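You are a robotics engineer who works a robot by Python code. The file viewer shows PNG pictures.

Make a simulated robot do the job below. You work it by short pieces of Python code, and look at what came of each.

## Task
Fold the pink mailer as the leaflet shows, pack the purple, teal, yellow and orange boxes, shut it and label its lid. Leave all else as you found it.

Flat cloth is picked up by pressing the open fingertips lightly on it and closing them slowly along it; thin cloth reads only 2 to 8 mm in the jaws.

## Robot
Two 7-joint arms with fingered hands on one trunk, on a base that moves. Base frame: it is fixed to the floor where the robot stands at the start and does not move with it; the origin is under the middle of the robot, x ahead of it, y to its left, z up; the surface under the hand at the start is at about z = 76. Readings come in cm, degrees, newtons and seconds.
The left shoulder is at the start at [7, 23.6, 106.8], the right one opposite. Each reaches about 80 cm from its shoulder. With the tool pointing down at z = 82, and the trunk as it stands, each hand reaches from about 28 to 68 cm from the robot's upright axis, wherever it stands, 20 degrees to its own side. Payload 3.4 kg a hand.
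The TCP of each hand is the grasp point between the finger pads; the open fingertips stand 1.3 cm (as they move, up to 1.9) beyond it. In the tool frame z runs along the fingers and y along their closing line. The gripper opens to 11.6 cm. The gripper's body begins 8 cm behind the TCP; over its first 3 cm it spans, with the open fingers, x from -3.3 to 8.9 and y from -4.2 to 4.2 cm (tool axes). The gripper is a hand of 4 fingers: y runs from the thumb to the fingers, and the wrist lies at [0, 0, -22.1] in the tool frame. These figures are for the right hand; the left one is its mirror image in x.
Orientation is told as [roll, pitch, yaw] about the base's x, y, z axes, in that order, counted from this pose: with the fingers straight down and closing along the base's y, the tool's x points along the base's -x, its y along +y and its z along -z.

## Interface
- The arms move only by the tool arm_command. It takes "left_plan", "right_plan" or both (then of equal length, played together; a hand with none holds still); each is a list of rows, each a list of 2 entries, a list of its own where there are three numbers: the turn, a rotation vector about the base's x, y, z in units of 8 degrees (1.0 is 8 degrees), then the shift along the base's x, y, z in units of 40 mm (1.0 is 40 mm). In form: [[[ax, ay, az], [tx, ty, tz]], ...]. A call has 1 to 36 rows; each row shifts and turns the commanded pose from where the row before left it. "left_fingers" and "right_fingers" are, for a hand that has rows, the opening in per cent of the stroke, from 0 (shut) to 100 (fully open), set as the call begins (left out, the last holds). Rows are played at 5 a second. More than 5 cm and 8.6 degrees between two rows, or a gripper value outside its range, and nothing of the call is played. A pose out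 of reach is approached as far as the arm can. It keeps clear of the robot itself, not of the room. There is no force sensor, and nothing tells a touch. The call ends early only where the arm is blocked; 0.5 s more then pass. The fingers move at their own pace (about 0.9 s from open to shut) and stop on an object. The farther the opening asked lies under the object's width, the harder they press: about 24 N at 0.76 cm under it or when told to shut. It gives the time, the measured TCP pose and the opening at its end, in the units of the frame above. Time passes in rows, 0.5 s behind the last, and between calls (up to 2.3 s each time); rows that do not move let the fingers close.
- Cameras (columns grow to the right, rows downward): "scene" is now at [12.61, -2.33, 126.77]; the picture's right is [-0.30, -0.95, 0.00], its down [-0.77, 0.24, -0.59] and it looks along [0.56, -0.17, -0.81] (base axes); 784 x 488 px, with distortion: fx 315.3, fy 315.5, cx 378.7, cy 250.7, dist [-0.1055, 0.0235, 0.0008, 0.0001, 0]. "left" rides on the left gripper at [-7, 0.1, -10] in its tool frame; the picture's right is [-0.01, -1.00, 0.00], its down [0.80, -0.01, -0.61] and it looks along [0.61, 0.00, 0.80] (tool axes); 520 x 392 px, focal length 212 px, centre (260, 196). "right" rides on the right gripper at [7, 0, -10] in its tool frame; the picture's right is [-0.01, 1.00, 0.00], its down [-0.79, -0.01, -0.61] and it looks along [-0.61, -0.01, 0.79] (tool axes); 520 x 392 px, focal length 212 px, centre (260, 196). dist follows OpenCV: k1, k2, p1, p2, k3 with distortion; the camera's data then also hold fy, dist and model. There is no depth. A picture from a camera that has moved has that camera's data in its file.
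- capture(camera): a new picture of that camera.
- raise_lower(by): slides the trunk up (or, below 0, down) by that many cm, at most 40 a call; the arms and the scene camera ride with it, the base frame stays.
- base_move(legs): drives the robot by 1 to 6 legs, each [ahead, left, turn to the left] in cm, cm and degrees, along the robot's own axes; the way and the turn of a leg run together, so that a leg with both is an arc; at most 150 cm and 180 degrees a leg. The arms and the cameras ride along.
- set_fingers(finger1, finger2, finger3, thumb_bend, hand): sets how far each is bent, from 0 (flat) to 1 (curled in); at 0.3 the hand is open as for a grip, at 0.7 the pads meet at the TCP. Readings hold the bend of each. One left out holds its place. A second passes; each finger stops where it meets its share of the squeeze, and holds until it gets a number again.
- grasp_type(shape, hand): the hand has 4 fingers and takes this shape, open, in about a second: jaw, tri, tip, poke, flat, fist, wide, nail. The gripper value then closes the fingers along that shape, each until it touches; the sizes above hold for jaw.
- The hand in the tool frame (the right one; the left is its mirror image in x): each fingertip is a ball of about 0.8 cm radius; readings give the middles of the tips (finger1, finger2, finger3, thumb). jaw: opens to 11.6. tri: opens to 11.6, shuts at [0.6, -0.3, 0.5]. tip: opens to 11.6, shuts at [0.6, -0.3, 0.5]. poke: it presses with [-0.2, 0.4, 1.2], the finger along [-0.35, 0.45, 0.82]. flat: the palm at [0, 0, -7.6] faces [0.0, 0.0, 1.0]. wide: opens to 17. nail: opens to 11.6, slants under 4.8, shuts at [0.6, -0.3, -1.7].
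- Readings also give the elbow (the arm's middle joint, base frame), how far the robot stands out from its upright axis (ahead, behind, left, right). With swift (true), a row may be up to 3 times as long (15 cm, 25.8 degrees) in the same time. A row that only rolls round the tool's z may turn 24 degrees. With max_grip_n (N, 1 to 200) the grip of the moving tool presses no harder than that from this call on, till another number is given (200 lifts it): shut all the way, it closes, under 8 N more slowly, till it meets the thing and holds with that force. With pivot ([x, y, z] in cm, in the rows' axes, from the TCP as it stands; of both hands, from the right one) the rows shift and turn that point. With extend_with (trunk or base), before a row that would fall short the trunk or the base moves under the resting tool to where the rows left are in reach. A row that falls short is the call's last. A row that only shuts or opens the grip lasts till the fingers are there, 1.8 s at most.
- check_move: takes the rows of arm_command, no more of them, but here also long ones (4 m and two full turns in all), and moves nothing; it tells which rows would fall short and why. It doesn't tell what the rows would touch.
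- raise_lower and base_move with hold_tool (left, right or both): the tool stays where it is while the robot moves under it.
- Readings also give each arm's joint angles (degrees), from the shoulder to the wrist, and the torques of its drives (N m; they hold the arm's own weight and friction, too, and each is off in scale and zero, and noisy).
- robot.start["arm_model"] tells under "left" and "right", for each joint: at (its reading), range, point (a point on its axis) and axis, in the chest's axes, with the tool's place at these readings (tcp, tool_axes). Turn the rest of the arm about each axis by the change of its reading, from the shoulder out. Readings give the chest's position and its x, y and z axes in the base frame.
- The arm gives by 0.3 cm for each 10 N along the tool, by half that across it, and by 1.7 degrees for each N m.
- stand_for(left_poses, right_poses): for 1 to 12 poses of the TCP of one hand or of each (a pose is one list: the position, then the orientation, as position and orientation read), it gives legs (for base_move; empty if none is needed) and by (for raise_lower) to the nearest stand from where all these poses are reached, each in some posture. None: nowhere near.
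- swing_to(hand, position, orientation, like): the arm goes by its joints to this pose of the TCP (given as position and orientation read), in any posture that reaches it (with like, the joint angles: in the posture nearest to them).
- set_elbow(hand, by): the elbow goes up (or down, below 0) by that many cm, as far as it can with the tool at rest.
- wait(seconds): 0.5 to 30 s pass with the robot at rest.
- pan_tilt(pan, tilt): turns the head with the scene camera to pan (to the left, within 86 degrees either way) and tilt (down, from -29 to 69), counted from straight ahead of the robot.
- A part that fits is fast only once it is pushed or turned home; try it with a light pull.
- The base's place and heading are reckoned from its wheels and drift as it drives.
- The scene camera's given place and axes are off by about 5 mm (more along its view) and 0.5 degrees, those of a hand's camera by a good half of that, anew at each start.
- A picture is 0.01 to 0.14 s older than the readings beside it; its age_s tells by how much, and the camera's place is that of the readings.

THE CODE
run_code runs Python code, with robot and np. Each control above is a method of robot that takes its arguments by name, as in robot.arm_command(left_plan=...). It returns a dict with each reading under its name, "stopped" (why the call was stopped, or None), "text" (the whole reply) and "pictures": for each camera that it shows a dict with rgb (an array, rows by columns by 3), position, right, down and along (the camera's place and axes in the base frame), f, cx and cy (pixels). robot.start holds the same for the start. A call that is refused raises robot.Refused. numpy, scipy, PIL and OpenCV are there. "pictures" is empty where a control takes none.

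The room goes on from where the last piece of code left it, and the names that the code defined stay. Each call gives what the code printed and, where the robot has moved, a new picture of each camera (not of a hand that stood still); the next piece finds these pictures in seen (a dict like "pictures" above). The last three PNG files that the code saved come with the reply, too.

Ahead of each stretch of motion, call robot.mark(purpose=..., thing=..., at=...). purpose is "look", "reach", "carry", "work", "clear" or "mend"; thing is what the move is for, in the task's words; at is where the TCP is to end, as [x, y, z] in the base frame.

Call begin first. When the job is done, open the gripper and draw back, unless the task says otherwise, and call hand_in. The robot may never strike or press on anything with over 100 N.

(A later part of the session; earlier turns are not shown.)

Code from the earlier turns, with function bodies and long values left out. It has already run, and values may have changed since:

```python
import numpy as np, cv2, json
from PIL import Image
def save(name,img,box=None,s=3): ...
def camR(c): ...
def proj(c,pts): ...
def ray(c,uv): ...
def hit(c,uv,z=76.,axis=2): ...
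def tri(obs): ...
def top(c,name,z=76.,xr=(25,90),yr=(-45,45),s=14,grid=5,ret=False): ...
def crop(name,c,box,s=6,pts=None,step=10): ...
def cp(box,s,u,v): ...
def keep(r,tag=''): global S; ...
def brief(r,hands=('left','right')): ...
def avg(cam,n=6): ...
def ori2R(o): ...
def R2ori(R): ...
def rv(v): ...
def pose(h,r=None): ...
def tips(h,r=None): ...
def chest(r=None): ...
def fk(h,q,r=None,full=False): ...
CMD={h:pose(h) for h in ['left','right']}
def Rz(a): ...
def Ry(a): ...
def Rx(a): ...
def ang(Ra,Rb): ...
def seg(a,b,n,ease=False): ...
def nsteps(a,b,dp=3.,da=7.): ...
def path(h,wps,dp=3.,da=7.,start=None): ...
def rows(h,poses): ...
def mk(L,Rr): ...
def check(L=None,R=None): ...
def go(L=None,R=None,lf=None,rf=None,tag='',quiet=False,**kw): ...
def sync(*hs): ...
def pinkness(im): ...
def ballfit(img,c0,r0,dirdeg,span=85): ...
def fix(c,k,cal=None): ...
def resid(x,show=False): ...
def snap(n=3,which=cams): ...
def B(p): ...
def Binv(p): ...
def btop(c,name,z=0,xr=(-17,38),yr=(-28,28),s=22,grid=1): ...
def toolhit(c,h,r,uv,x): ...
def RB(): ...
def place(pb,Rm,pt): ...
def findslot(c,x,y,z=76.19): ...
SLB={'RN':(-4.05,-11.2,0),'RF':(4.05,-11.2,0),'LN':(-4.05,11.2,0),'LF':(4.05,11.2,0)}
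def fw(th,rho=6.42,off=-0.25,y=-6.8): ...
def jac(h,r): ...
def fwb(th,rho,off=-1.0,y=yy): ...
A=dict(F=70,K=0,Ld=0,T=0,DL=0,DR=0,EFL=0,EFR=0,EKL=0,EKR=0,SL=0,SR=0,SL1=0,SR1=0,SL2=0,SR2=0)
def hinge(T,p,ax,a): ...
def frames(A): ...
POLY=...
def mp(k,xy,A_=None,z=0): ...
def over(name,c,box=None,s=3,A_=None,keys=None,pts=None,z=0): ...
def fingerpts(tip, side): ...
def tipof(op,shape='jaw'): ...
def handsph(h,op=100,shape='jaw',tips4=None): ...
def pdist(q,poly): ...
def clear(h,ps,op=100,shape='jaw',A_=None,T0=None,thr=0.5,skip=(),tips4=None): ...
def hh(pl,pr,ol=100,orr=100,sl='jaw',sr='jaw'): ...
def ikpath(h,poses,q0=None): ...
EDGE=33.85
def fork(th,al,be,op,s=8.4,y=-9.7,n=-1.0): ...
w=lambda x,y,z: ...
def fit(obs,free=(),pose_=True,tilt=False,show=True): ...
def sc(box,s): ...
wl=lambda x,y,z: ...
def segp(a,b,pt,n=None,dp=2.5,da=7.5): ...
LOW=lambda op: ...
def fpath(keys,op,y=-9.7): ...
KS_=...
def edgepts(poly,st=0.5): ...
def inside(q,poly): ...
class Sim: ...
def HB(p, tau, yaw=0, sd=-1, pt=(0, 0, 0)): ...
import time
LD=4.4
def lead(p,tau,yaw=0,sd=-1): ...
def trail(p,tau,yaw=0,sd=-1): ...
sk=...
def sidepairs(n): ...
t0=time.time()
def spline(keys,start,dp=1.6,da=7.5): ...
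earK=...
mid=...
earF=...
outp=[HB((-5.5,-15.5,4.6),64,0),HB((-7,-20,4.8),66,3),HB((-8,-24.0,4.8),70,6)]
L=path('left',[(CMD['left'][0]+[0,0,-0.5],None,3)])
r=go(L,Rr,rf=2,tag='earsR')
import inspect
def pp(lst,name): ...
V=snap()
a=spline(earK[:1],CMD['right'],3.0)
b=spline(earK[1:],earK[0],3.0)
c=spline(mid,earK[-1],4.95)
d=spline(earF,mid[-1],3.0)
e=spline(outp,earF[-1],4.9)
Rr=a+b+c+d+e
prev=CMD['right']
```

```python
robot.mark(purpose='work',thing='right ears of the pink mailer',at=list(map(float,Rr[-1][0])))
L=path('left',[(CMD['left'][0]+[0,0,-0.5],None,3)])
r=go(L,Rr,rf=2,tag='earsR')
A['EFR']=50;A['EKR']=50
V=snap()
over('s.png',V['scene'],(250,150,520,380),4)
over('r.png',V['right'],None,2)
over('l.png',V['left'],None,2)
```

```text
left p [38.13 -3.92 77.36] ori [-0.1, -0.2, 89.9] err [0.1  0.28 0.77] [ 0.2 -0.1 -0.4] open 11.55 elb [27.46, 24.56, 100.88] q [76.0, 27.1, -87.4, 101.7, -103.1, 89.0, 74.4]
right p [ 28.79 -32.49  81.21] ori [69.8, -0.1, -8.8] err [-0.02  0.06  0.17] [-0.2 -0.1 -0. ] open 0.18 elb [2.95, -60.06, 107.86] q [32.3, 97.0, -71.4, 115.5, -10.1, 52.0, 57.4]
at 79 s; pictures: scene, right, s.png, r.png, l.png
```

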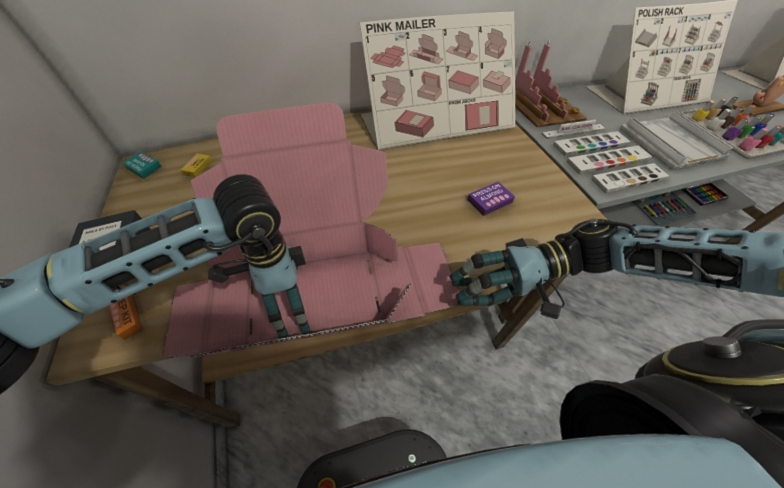

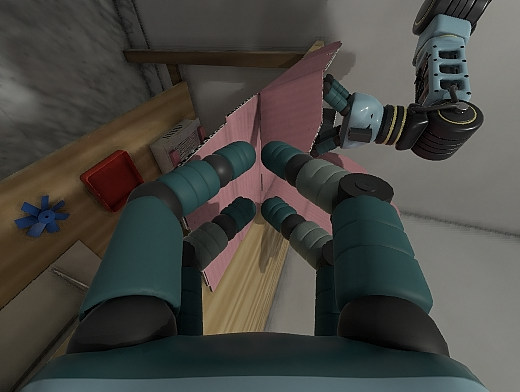

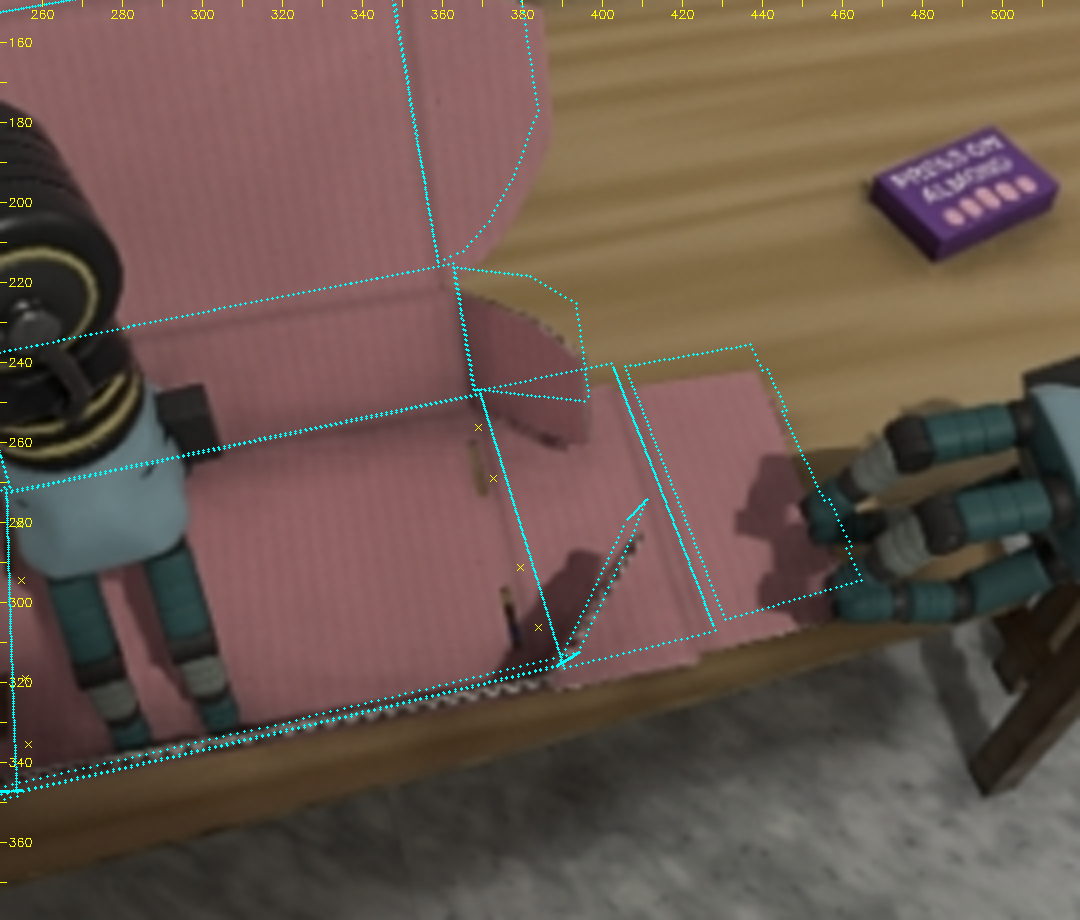

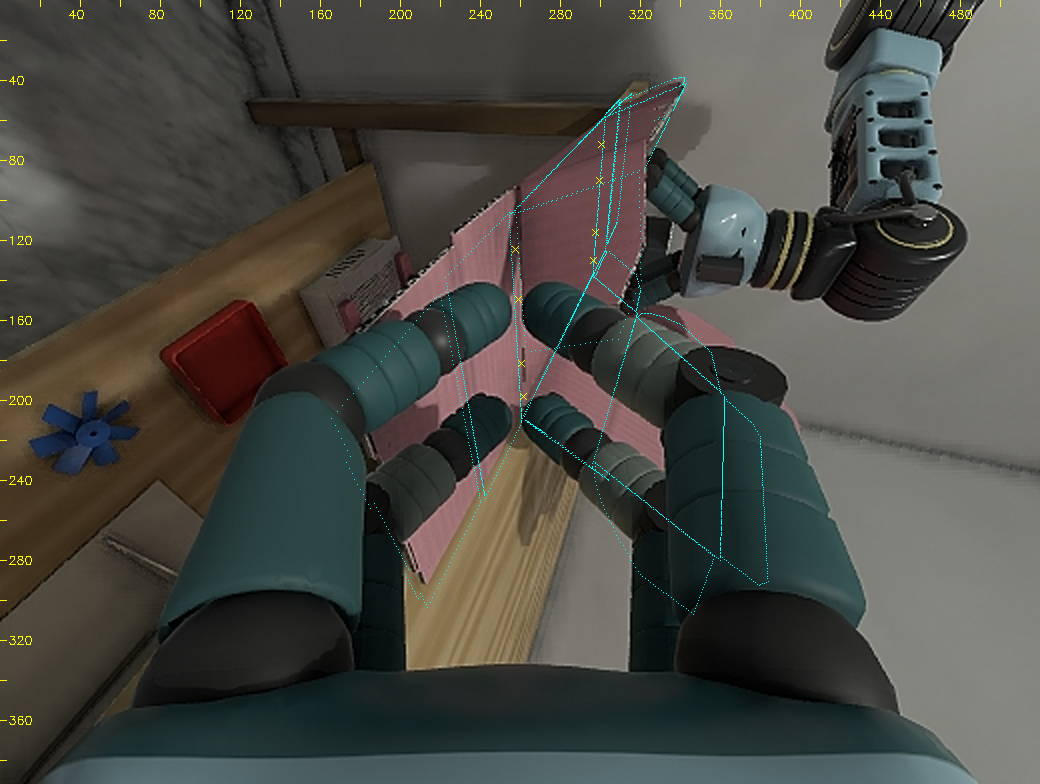

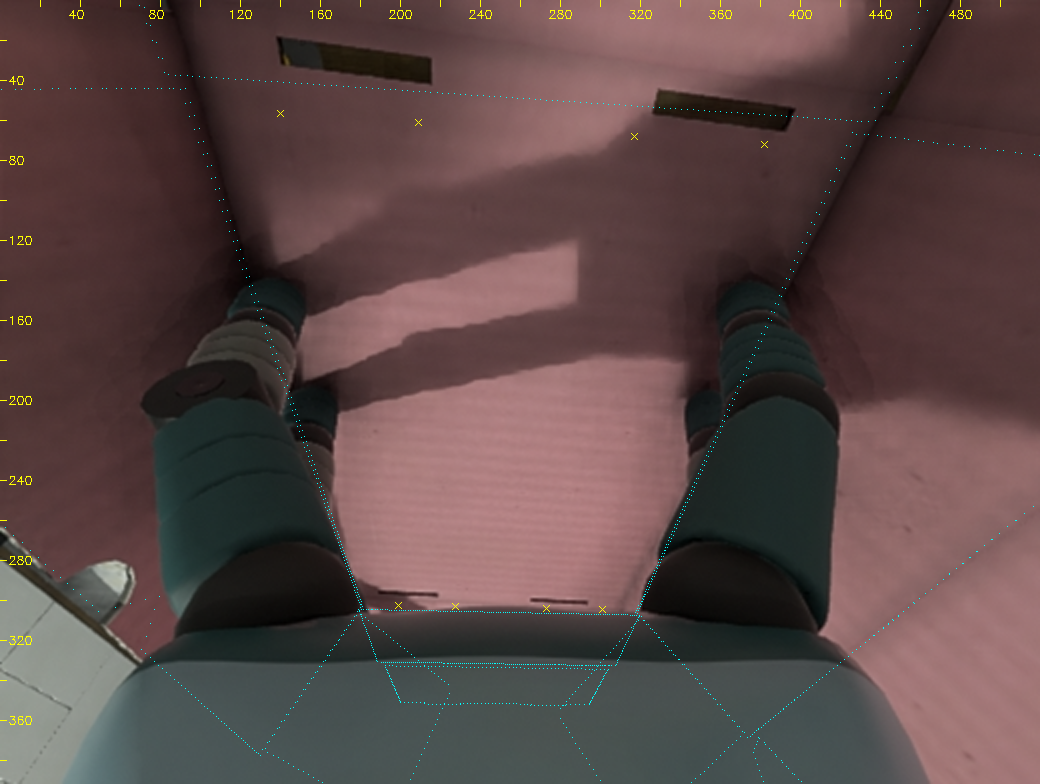

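```python
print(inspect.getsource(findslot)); print(SLB); print({k:np.round(v,2).tolist() for k,v in POLY.items()})
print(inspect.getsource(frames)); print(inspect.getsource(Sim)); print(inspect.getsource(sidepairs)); print(KS_)
def crp(name,c,box,s): Image.fromarray(crop(None,c,box,s,step=10)).save(name)
crp('s.png',V['scene'],(340,205,470,335),8)
crp('s2.png',V['scene'],(150,90,410,230),4)
crp('s3.png',V['scene'],(150,260,320,380),6)
```

```text
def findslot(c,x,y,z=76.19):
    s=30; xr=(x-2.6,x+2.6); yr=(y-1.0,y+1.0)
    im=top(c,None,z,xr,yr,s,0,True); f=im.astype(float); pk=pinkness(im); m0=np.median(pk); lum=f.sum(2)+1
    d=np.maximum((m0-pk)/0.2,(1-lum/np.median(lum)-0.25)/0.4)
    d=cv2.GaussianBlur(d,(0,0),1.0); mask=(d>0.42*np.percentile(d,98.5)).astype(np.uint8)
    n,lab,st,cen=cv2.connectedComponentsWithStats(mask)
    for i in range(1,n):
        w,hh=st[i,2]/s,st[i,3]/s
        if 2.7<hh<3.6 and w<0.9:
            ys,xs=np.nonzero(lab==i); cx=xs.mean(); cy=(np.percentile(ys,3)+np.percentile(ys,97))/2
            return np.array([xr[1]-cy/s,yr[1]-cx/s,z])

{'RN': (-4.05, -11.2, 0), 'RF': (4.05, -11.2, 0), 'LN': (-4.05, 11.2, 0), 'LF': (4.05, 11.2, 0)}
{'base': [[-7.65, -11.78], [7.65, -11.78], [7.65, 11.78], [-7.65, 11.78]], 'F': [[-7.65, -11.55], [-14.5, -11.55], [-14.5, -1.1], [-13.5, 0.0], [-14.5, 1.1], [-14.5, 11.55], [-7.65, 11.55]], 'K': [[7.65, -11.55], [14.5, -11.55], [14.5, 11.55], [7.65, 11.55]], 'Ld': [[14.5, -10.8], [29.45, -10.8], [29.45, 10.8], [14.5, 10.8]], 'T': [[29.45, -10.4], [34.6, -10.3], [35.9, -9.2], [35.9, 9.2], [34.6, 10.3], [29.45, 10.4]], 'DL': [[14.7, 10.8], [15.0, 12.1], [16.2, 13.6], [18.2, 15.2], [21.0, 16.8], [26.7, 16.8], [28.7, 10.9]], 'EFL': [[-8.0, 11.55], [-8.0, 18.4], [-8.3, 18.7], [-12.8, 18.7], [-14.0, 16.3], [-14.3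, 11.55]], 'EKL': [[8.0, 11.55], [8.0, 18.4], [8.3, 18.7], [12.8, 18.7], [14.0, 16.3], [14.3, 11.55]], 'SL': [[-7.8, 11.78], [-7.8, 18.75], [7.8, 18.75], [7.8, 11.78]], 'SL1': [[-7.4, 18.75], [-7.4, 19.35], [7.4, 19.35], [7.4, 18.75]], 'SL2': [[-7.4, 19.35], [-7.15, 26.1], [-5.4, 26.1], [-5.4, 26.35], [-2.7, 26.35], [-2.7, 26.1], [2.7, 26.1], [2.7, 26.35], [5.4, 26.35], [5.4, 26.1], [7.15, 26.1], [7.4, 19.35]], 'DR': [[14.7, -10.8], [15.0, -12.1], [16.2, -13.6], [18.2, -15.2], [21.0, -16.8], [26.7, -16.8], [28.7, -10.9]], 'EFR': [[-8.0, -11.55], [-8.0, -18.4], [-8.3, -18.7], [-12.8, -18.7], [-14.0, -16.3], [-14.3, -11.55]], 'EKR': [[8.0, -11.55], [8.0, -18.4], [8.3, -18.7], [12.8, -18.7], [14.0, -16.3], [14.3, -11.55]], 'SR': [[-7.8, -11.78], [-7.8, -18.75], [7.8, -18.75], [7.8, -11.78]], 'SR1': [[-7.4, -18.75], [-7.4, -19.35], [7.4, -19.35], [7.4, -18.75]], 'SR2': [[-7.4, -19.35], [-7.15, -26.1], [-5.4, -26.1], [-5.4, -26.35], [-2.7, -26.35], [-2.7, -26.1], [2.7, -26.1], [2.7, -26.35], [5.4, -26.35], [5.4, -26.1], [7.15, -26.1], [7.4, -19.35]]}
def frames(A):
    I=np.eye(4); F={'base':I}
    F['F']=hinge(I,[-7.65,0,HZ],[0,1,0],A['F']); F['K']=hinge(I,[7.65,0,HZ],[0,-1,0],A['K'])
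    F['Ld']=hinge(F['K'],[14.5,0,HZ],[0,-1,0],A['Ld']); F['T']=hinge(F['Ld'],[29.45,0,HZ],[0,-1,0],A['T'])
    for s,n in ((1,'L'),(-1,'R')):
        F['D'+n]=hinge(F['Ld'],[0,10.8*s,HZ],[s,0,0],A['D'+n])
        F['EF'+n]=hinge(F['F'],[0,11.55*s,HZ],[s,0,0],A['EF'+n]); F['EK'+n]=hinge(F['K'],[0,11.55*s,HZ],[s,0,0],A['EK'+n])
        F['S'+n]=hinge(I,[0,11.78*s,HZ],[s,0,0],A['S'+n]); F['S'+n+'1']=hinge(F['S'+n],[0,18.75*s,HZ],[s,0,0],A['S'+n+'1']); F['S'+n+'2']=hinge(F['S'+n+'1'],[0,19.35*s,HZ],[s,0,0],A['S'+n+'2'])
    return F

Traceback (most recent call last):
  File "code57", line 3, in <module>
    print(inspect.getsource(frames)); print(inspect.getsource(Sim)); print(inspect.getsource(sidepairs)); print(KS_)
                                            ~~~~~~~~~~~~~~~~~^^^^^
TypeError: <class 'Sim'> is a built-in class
at 79 s; pictures: none, as the robot has not moved
```

```python
print(KS_)
def crp(name,c,box,s): Image.fromarray(crop(None,c,box,s,step=10)).save(name)
crp('s.png',V['scene'],(340,205,470,335),8)
crp('s2.png',V['scene'],(150,90,410,230),4)
crp('s3.png',V['scene'],(150,260,320,380),6)
```

```text
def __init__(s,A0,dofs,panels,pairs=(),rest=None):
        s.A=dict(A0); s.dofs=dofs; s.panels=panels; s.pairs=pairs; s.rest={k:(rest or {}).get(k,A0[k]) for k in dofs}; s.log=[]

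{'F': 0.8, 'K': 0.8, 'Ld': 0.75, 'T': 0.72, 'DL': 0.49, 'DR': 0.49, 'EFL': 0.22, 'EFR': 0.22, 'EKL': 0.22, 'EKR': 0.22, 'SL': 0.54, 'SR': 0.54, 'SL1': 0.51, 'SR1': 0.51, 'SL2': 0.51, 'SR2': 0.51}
at 79 s; pictures: s.png, s2.png, s3.png
```

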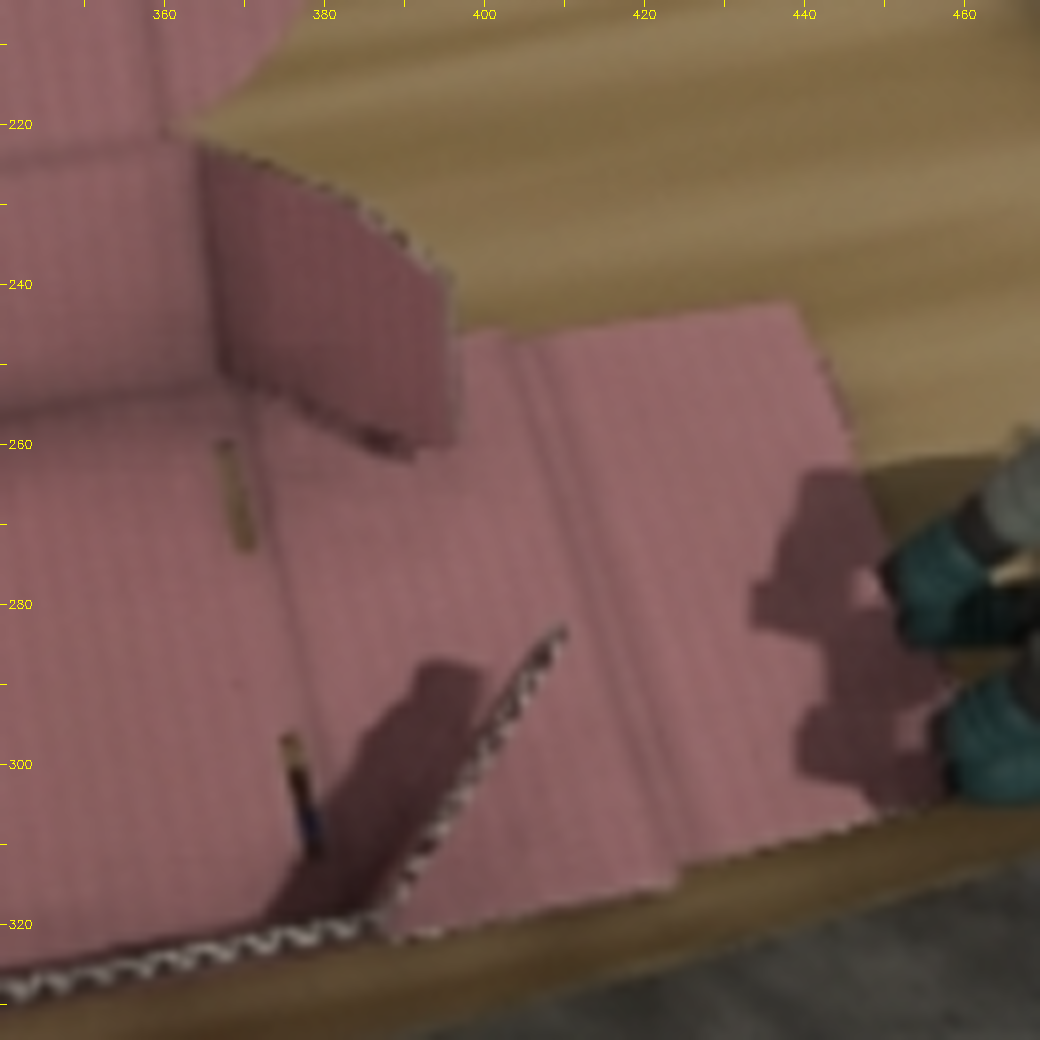

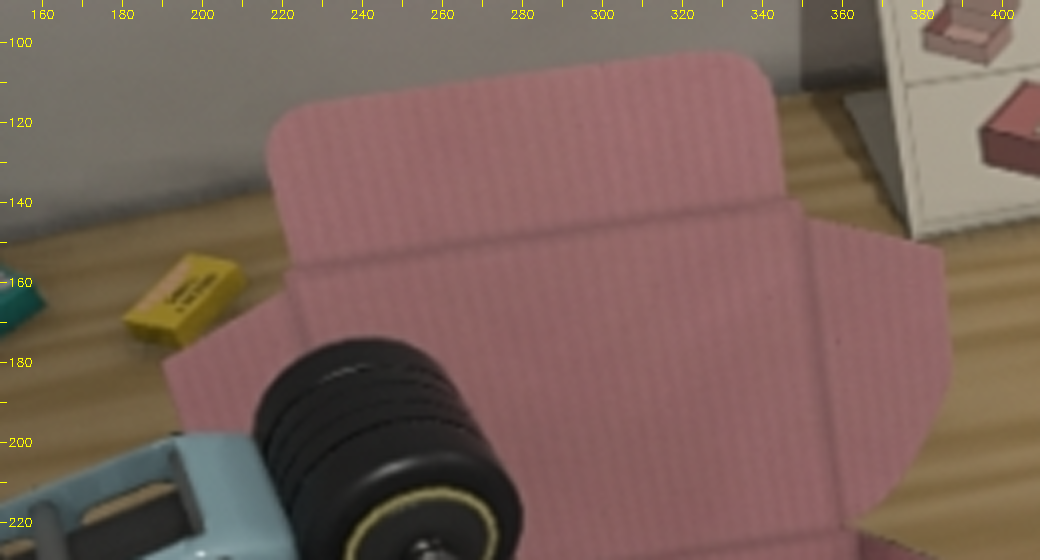

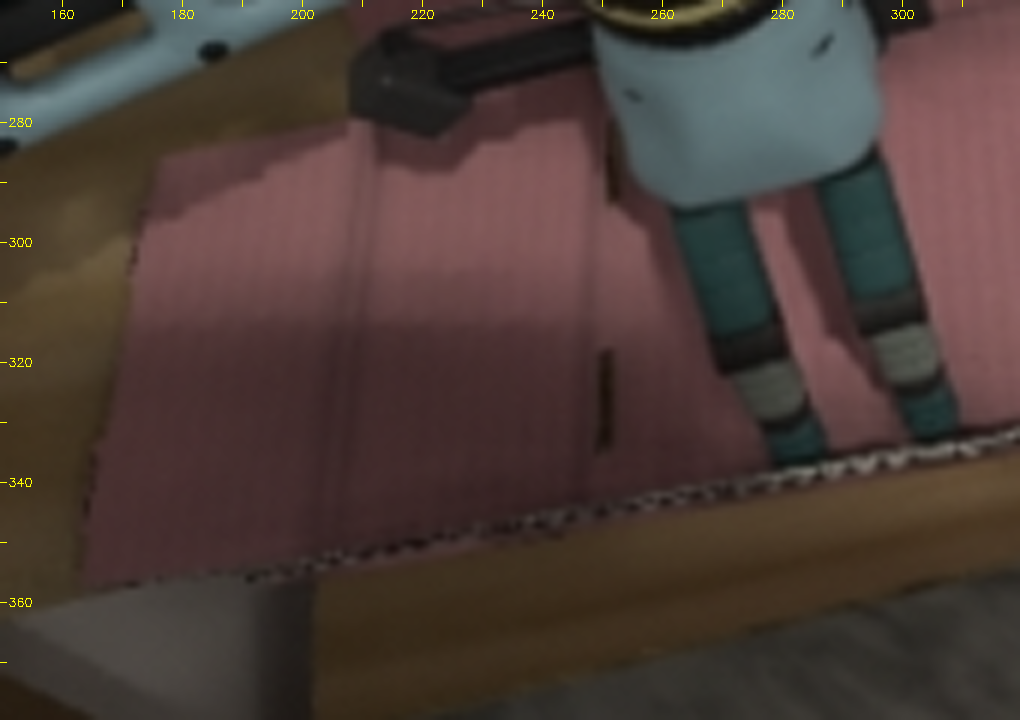

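```python
c=V['scene']; cl=V['left']
obs=[(c,(368.8,266.5),'base',(4.05,-11.2)),(c,(377,303.7),'base',(-4.05,-11.2)),(c,(250.3,326.3),'base',(-4.05,11.2)),
(c,(438.5,242.3),'SR2',(7.15,-26.1)),(c,(176.5,286),'SL2',(7.15,26.1)),(c,(163,357.7),'SL2',(-7.15,26.1)),(c,(424,315),'SR',(-7.8,-18.75)),
(cl,(177,30),'base',(-4.05,11.2)),(cl,(361.5,55),'base',(4.05,11.2)),
(c,(364,222.5),'K',(14.4,-11.55)),(c,(396,238.5),'EKR',(12.8,-18.7)),(c,(396,259.7),'EKR',(8.15,-18.55)),
(c,(409.5,283),'EFR',(-12.8,-18.7)),(c,(388,319.5),'F',(-14.4,-11.55)),
(c,(384.5,152),'DR',(26.7,-16.8)),(c,(190,180),'DL',(26.7,16.8)),(c,(346,140),'Ld',(29.45,-10.4)),(c,(223.5,157.5),'Ld',(29.45,10.4))]
fit(obs,free=('F','K','Ld','EFR','EKR'))
over('s.png',V['scene'],(150,90,480,380),3.5)
over('r.png',V['right'],None,2)
print(Binv(tips('left')),Binv(tips('right')))
```

```text
pose [37.76 -8.12 -5.76] {'F': 68.6, 'K': 68.7, 'Ld': -9.4, 'EFR': 46.1, 'EKR': 46.4} res [0.3 0.4 0.5 0.9 0.8 0.9 0.1 0.9 0.7 0.4 0.2 0.4 0.2 0.8 0.6 0.3 0.8 0.2]
[[-6.75989896  5.44951738  0.6951687 ]
 [-6.4348327   1.66370418  0.52181818]
 [ 6.66974219  2.97113655  0.74483739]
 [ 6.25952697  6.8097556   0.64825979]] [[ -8.39381175 -24.33999285   5.64399121]
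 [ -4.53757279 -24.51526478   5.58653872]
 [ -4.50585059 -25.10620563   3.84255402]
 [ -8.45381565 -24.95921757   3.95465398]]
at 79 s; pictures: s.png, r.png
```

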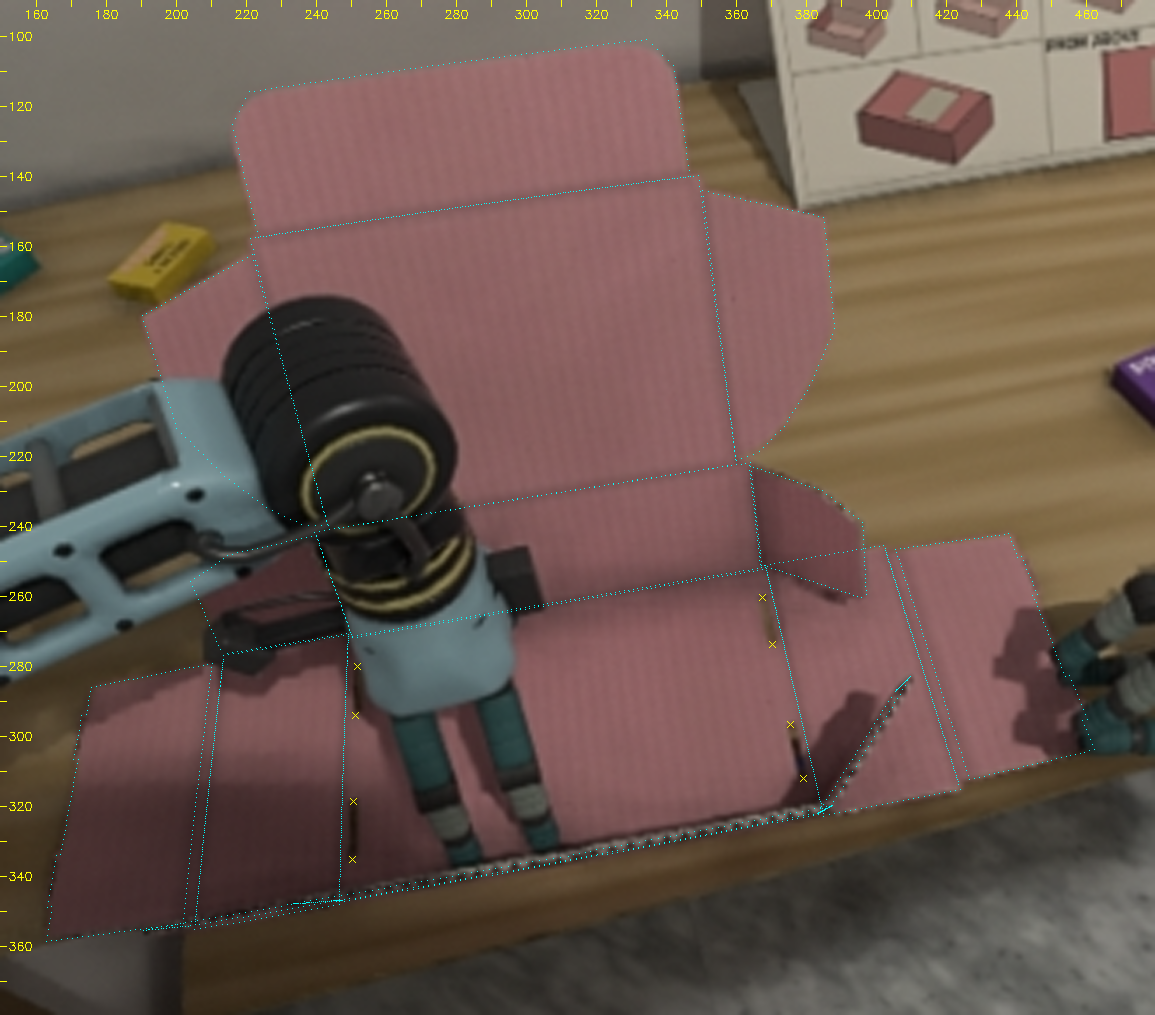

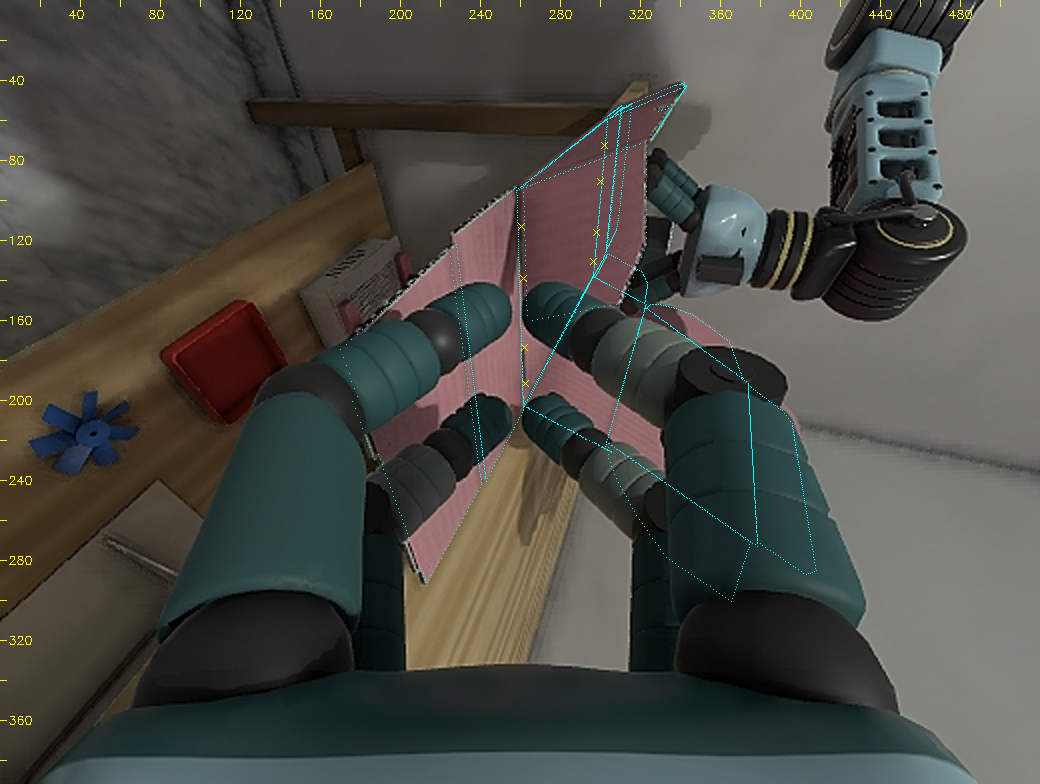

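```python
old=dict(c=np.array([37.97,-8.96,76.24]),th=-2.79)
for ps,t in sk:
    Rl=Rz(-old['th'])@ps[1]; pl=Rz(-old['th'])@(ps[0]-old['c'])
    print(pl.round(2),np.round(R2ori(Rl),1),t,'lead',(pl+Rl@[0,LD,.5]).round(1),'trail',(pl+Rl@[0,-.8,.5]).round(1))
print(EDGE)
def sidekeys(sd,x0=-7.0):
    t=(LD,0.8)
    K_=[lead((x0,-24.3,-2.0),78,10,sd),lead((x0,-24.3,.5),78,10,sd),lead((x0+.6,-23.6,3.5),76,9,sd),lead((-4,-22,6.5),72,6,sd),lead((-2,-19.5,9),68,3,sd),
        lead((-.5,-16,10.7),63,0,sd),lead((-.5,-12.6,11),59,0,sd),trail((-.5,-12.8,5.8),54,0,sd),trail((-.5,-12.7,5.2),40,0,sd),trail((-.5,-12.6,4.6),26,0,sd),
        trail((-.5,-12.55,4.2),12,0,sd),trail((-.5,-12.55,4.0),0,0,sd)]
    return [(k,t) for k in K_]
skR=sidekeys(-1)
import time; t0=time.time()
sm=Sim(A,['F','K','EFR','EKR','SR','SR1','SR2'],['SR','SR1','SR2','EFR','EKR','F','K'],sidepairs('R'))
sm.run('right',skR+[(skR[-1][0],(0.8,0.8))])
print(time.time()-t0)
```

```text
Traceback (most recent call last):
  File "code60", line 4, in <module>
    Rl=Rz(-old['th'])@ps[1]; pl=Rz(-old['th'])@(ps[0]-old['c'])
       ~~~~~~~~~~~~~~^~~~~~
ValueError: matmul: Input operand 1 does not have enough dimensions (has 0, gufunc core with signature (n?,k),(k,m?)->(n?,m?) requires 1)
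at 79 s; pictures: none, as the robot has not moved
```

```python
print(EDGE, len(sk), type(sk[0]), LD)
def sidekeys(sd,x0=-7.0):
    t=(LD,0.8)
    K_=[lead((x0,-24.3,-2.0),78,10,sd),lead((x0,-24.3,.5),78,10,sd),lead((x0+.6,-23.6,3.5),76,9,sd),lead((-4,-22,6.5),72,6,sd),lead((-2,-19.5,9),68,3,sd),
        lead((-.5,-16,10.7),63,0,sd),lead((-.5,-12.6,11),59,0,sd),trail((-.5,-12.8,5.8),54,0,sd),trail((-.5,-12.7,5.2),40,0,sd),trail((-.5,-12.6,4.6),26,0,sd),
        trail((-.5,-12.55,4.2),12,0,sd),trail((-.5,-12.55,4.0),0,0,sd)]
    return [(k,t) for k in K_]
skR=sidekeys(-1)
import time; t0=time.time()
sm=Sim(A,['F','K','EFR','EKR','SR','SR1','SR2'],['SR','SR1','SR2','EFR','EKR','F','K'],sidepairs('R'))
sm.run('right',skR+[(skR[-1][0],(0.8,0.8))])
print(time.time()-t0)
```

```text
33.85 12 <class 'tuple'> 4.4
[ -7.2 -25.7  -3.7] F=69 K=69 EFR=46 EKR=46 SR=6 SR1=3 SR2=3 | SR2/f2mid 0.2 | mx 0.00
[ -6.6 -25.1  -0.6] F=69 K=69 EFR=46 EKR=46 SR=15 SR1=7 SR2=6 | SR2/f2tip 0.6 | mx 0.00
[ -4.2 -23.8   2.5] F=67 K=68 EFR=50 EKR=50 SR=27 SR1=14 SR2=12 | SR2/f1tip 1.4, EFR>SR 0.2, EKR>SR 0.2 | mx 0.01
[ -2.1 -21.6   5.1] F=65 K=66 EFR=60 EKR=60 SR=39 SR1=20 SR2=18 | SR2/f1tip 2.0, EFR>SR 0.6, EKR>SR 0.6 | mx 0.01
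[ -0.5 -18.4   7. ] F=65 K=65 EFR=66 EKR=67 SR=48 SR1=32 SR2=26 | SR2/f1tip 2.6, EFR>SR 0.8, EKR>SR 0.8 | mx 0.02
[ -0.5 -15.3   7.5] F=65 K=66 EFR=79 EKR=79 SR=68 SR1=32 SR2=25 | SR1/f3tip 1.9, SR2/f1tip 2.3, EFR>SR 1.1, EKR>SR 1.1 | mx 0.02
[ -0.5 -12.7   6.7] F=74 K=74 EFR=90 EKR=90 SR=89 SR1=28 SR2=26 | SR/f3tip 5.5, SR2/f1tip 3.3, EFR>SR1 1.5, EFR>SR2 1.1, EKR>SR1 1.5, EKR>SR2 1.1 | mx 0.02
[ -0.5 -12.4   6.1] F=77 K=77 EFR=92 EKR=92 SR=90 SR1=42 SR2=41 | SR/f3tip 6.6, SR2/f1tip 6.0, EFR>SR1 2.8, EFR>SR2 0.2, EKR>SR1 2.8, EKR>SR2 0.2 | mx 0.02
[ -0.5 -12.1   5.4] F=83 K=83 EFR=90 EKR=90 SR=91 SR1=57 SR2=53 | SR/f3tip 10.6, SR2/f1tip 5.9, EFR>SR1 3.4, EKR>SR1 3.4 | mx 0.04
[ -0.5 -11.9   4.9] F=83 K=83 EFR=90 EKR=90 SR=91 SR1=66 SR2=62 | SR/f3tip 20.9, SR2/f1tip 5.1, EFR>SR 2.3, EFR>SR1 3.2, EKR>SR 2.3, EKR>SR1 3.1, SR>EFR 1.0, SR>EKR 1.0 | mx 0.07
[ -0.5 -11.8   4.5] F=83 K=83 EFR=90 EKR=90 SR=91 SR1=71 SR2=68 | SR/f3tip 22.2, SR2/f2tip 4.5, EFR>SR 2.8, EFR>SR1 3.1, EKR>SR 2.7, EKR>SR1 3.1, SR>EFR 0.8, SR>EKR 0.8 | mx 0.07
[ -0.5 -11.8   4.5] F=82 K=82 EFR=89 EKR=89 SR=88 SR1=82 SR2=100 | SR/f3tip 91.2, SR2/f1tip 108.6, EFR/f1tip 28.6, EKR/f2tip 28.6, EFR>SR 21.8, EFR>SR1 4.8, EFR>SR2 31.2, EKR>SR 18.3, EKR>SR1 4.4, EKR>SR2 32.9 | mx 0.36
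46.76998972892761
at 79 s; pictures: none, as the robot has not moved
```

```python
t4=[(0,LD,.5),(0,LD,.5),(0,-.8,.5),(0,-.8,.5)]
ap=[lead((-8.3,-27.4,7.0),74,9),lead((-8.5,-28.0,2.5),78,10),lead((-8.3,-27.8,-1.0),78,10),lead((-7.3,-25.6,-2.0),78,10),lead((-7,-24.4,-1.0),78,10)]
keys=[k for k,_ in skR]
R1=spline(ap,CMD['right'],4.0)+spline(keys[1:8],ap[-1],2.2)
print(len(R1))
for ps in R1[:9]: print(Binv(ps[0]).round(1),clear('right',ps,tips4=t4,thr=0.8))
check(None,R1)
R2=spline(keys[8:],keys[7],2.0,6)
check(None,R1[-1:]+R2)
for ps in R1[-4:]+R2: print(hh(CMD['left'],ps,100,62))
```

```text
20
[ -7.5 -27.1   3.9] 
[ -8.6 -29.1   2.9] 
[ -8.7 -29.2   0.6] 
[ -8.7 -29.4  -1.7] 
[ -8.5 -29.2  -5.2] 
[ -7.5 -27.   -6.2] SR2/f2mid_0.8
[ -7.2 -25.8  -5.2] SR2/f2mid_-0.5 SR2/f2tip_0.0
[ -7.2 -25.7  -3.7] SR2/f2mid^-0.0 SR2/f2tip^-0.3
[ -6.9 -25.4  -2.2] 
every row is in reach
right fingertips at the last pose, as now bent (base frame): [[34.3, -19.7, 83.4], [38.1, -20.0, 83.4], [38.0, -21.2, 81.9], [34.2, -20.7, 82.0]]
every row is in reach
right fingertips at the last pose, as now bent (base frame): [[34.4, -18.7, 80.3], [38.1, -19.1, 80.2], [37.9, -21.0, 80.3], [34.2, -20.5, 80.3]]
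block-f2tip 12.0
block-f2tip 10.3
block-f2tip 8.9
block-f2tip 7.5
block-f2tip 7.1
block-f2tip 6.9
block-f2tip 6.6
block-f2tip 6.5
block-f2tip 6.4
block-f2mid 6.3
block-f2mid 6.1
block-f2prox 5.7
block-f2prox 5.1
block-f2prox 4.7
block-f2prox 4.4
block-f2prox 4.1
at 79 s; pictures: scene
```

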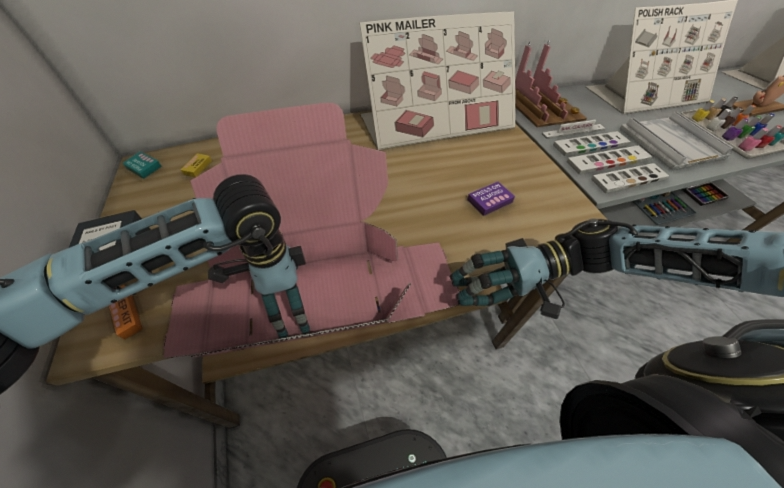

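```python
robot.mark(purpose='work',thing='right side wall of the pink mailer',at=list(map(float,R1[-1][0])))
r=keep(robot.set_fingers(finger1=0.45,finger2=0.45,finger3=0.7,thumb_bend=0.7,hand='right'),'setf')
p,Rm=pose('right'); print(((tips('right')-p)@Rm).round(2))
L=path('left',[(CMD['left'][0]+[0,0,-0.5],None,3)])
r=go(L,R1,tag='sideR1')
p,Rm=pose('right'); print(((tips('right')-p)@Rm).round(2)); print(Binv(tips('right')).round(2))
A.update(F=74,K=74,EFR=90,EKR=90,SR=89,SR1=28,SR2=26)
V=snap()
over('s.png',V['scene'],(250,150,520,380),4)
over('r.png',V['right'],None,2)
over('l.png',V['left'],None,2)
```

```text
[[ 1.86  4.38  0.51]
 [-1.96  4.41  0.4 ]
 [-1.89 -0.79  0.49]
 [ 1.89 -0.85  0.49]]
left p [38.44 -4.33 77.46] ori [0.7, 0.7, 92.4] err [ 0.41 -0.13  1.37] [-0.7  0.7  2.1] open 11.56 elb [27.25, 24.52, 100.68] q [75.4, 26.8, -86.7, 99.9, -102.4, 88.3, 75.2]
right p [ 35.26 -20.74  83.26] ori [54.8, -1.0, -3.7] err [-0.73 -0.    0.28] [ 0.7 -1.1  2.1] open 3.88 elb [11.55, -57.92, 102.01] q [56.2, 73.9, -73.9, 119.6, -57.7, 44.3, 114.1]
[[ 1.89  4.64  0.53]
 [-1.96  4.41  0.4 ]
 [-1.89 -0.79  0.49]
 [ 1.89 -0.85  0.49]]
[[ -3.29  -9.77  10.47]
 [  0.57  -9.87  10.43]
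 [  0.68 -12.8    6.13]
 [ -3.09 -12.97   6.01]]
at 87 s; pictures: scene, right, left, s.png, r.png, l.png
```

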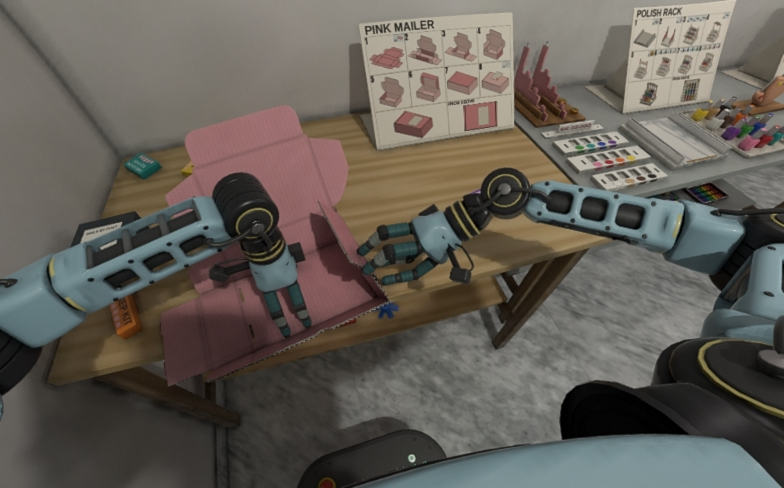

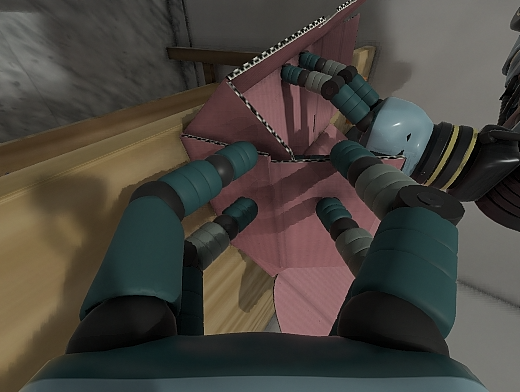

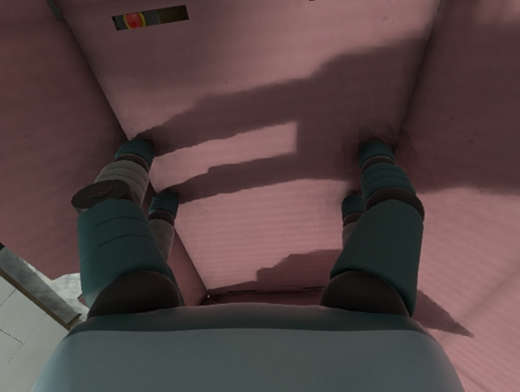

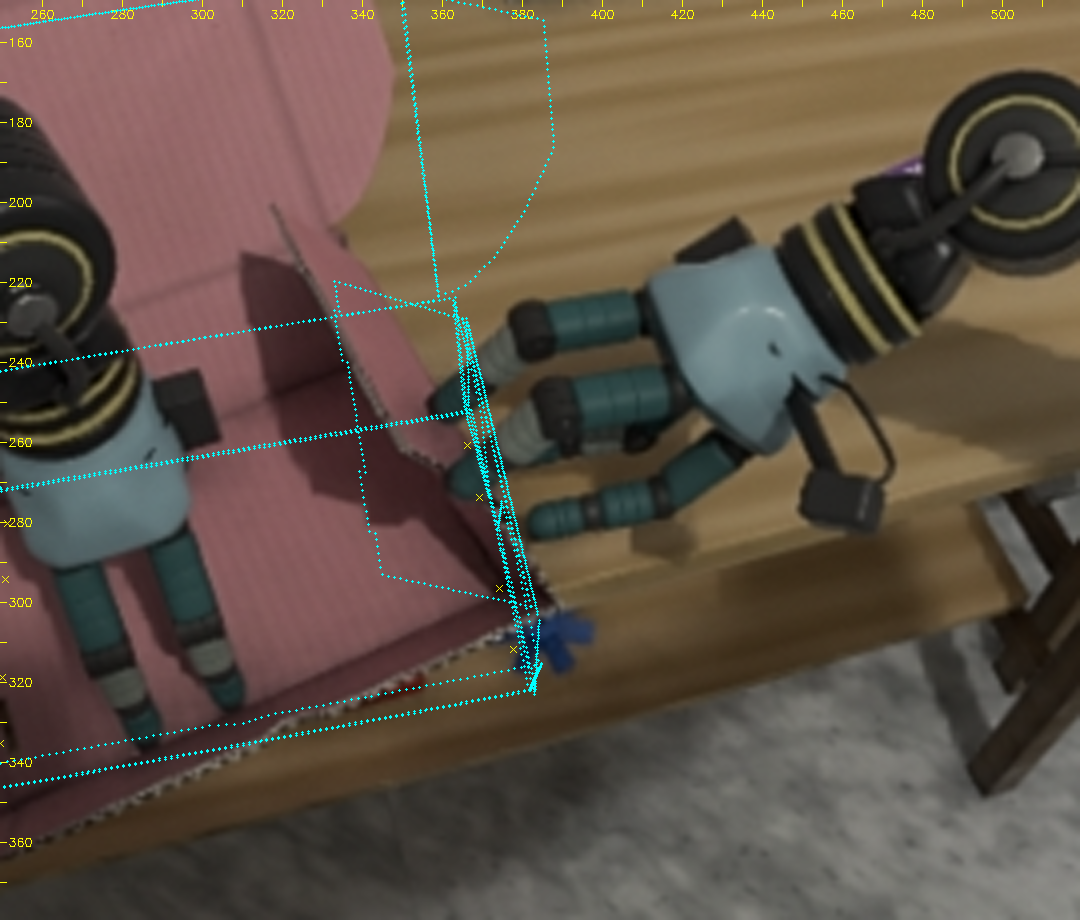

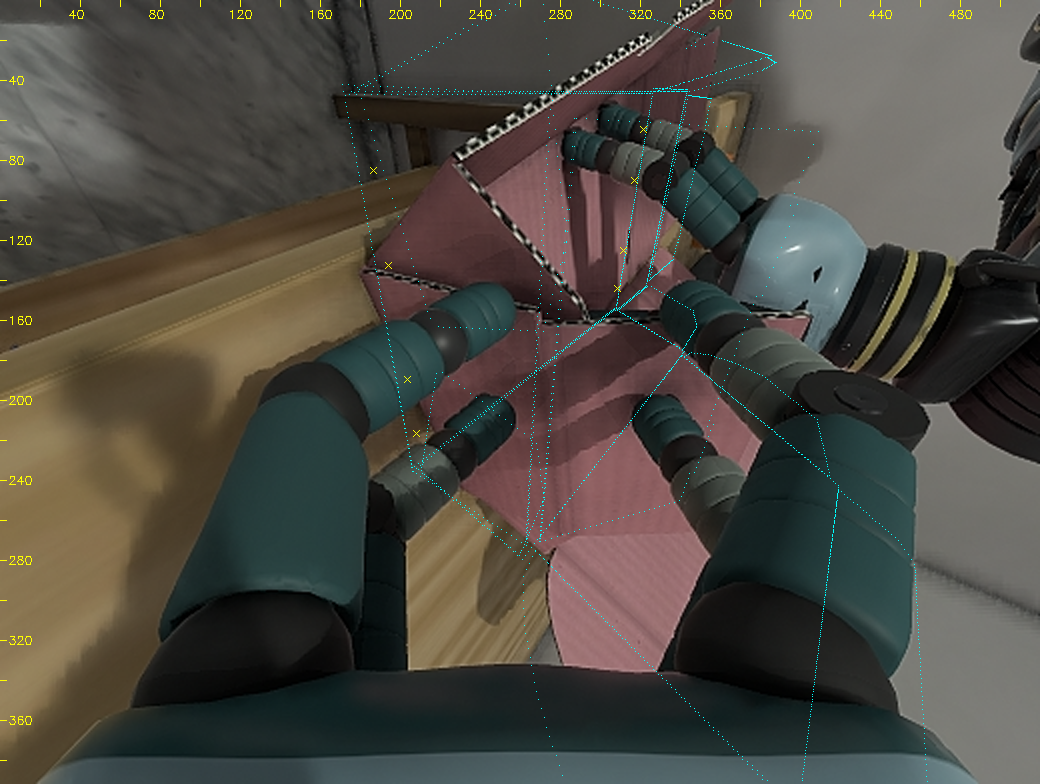

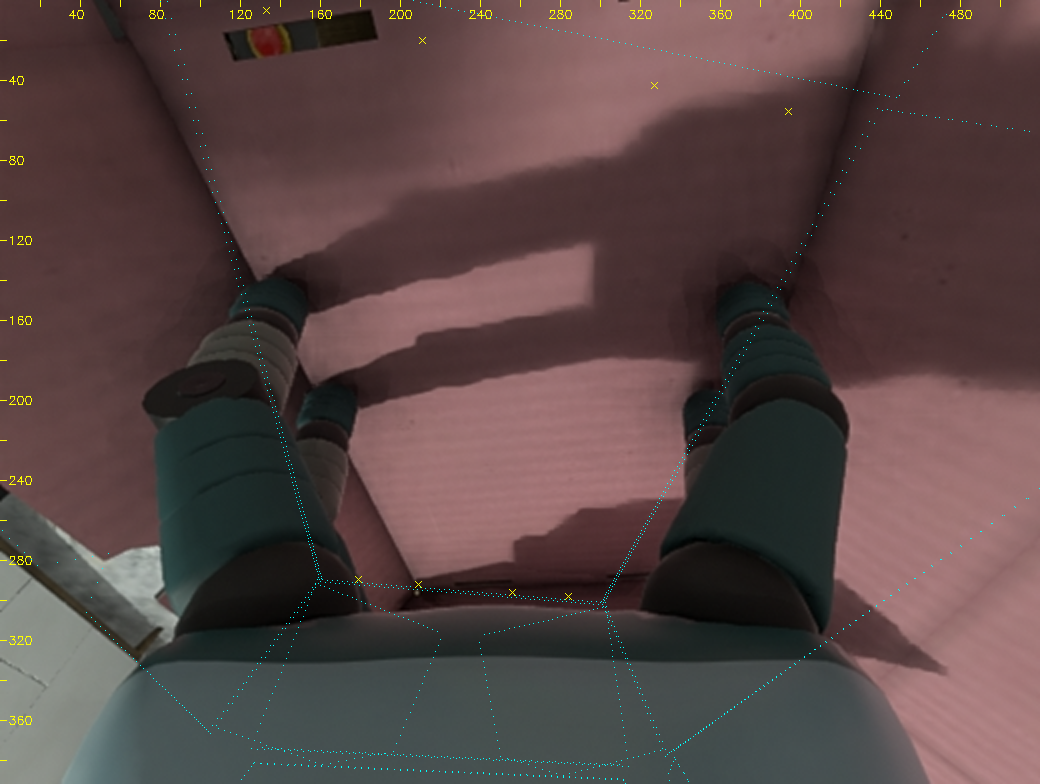

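```python
crp('s.png',V['scene'],(290,185,420,335),8)
crp('s2.png',V['scene'],(140,90,400,400),4)
crp('r.png',V['right'],(160,0,430,300),4)
print(((tips('left')-pose('left')[0])@pose('left')[1]).round(2)); print(tips('left'))
```

```text
[[-1.87  6.41  0.51]
 [ 1.89  5.95  0.68]
 [ 1.85 -6.53  0.44]
 [-1.81 -6.56  0.49]]
[[31.95179462 -2.73571242 77.00553546]
 [32.5668123  -6.47510302 76.87587736]
 [45.03614448 -5.91138093 76.96289606]
 [44.91227793 -2.25424842 76.86782282]]
at 87 s; pictures: s.png, s2.png, r.png
```

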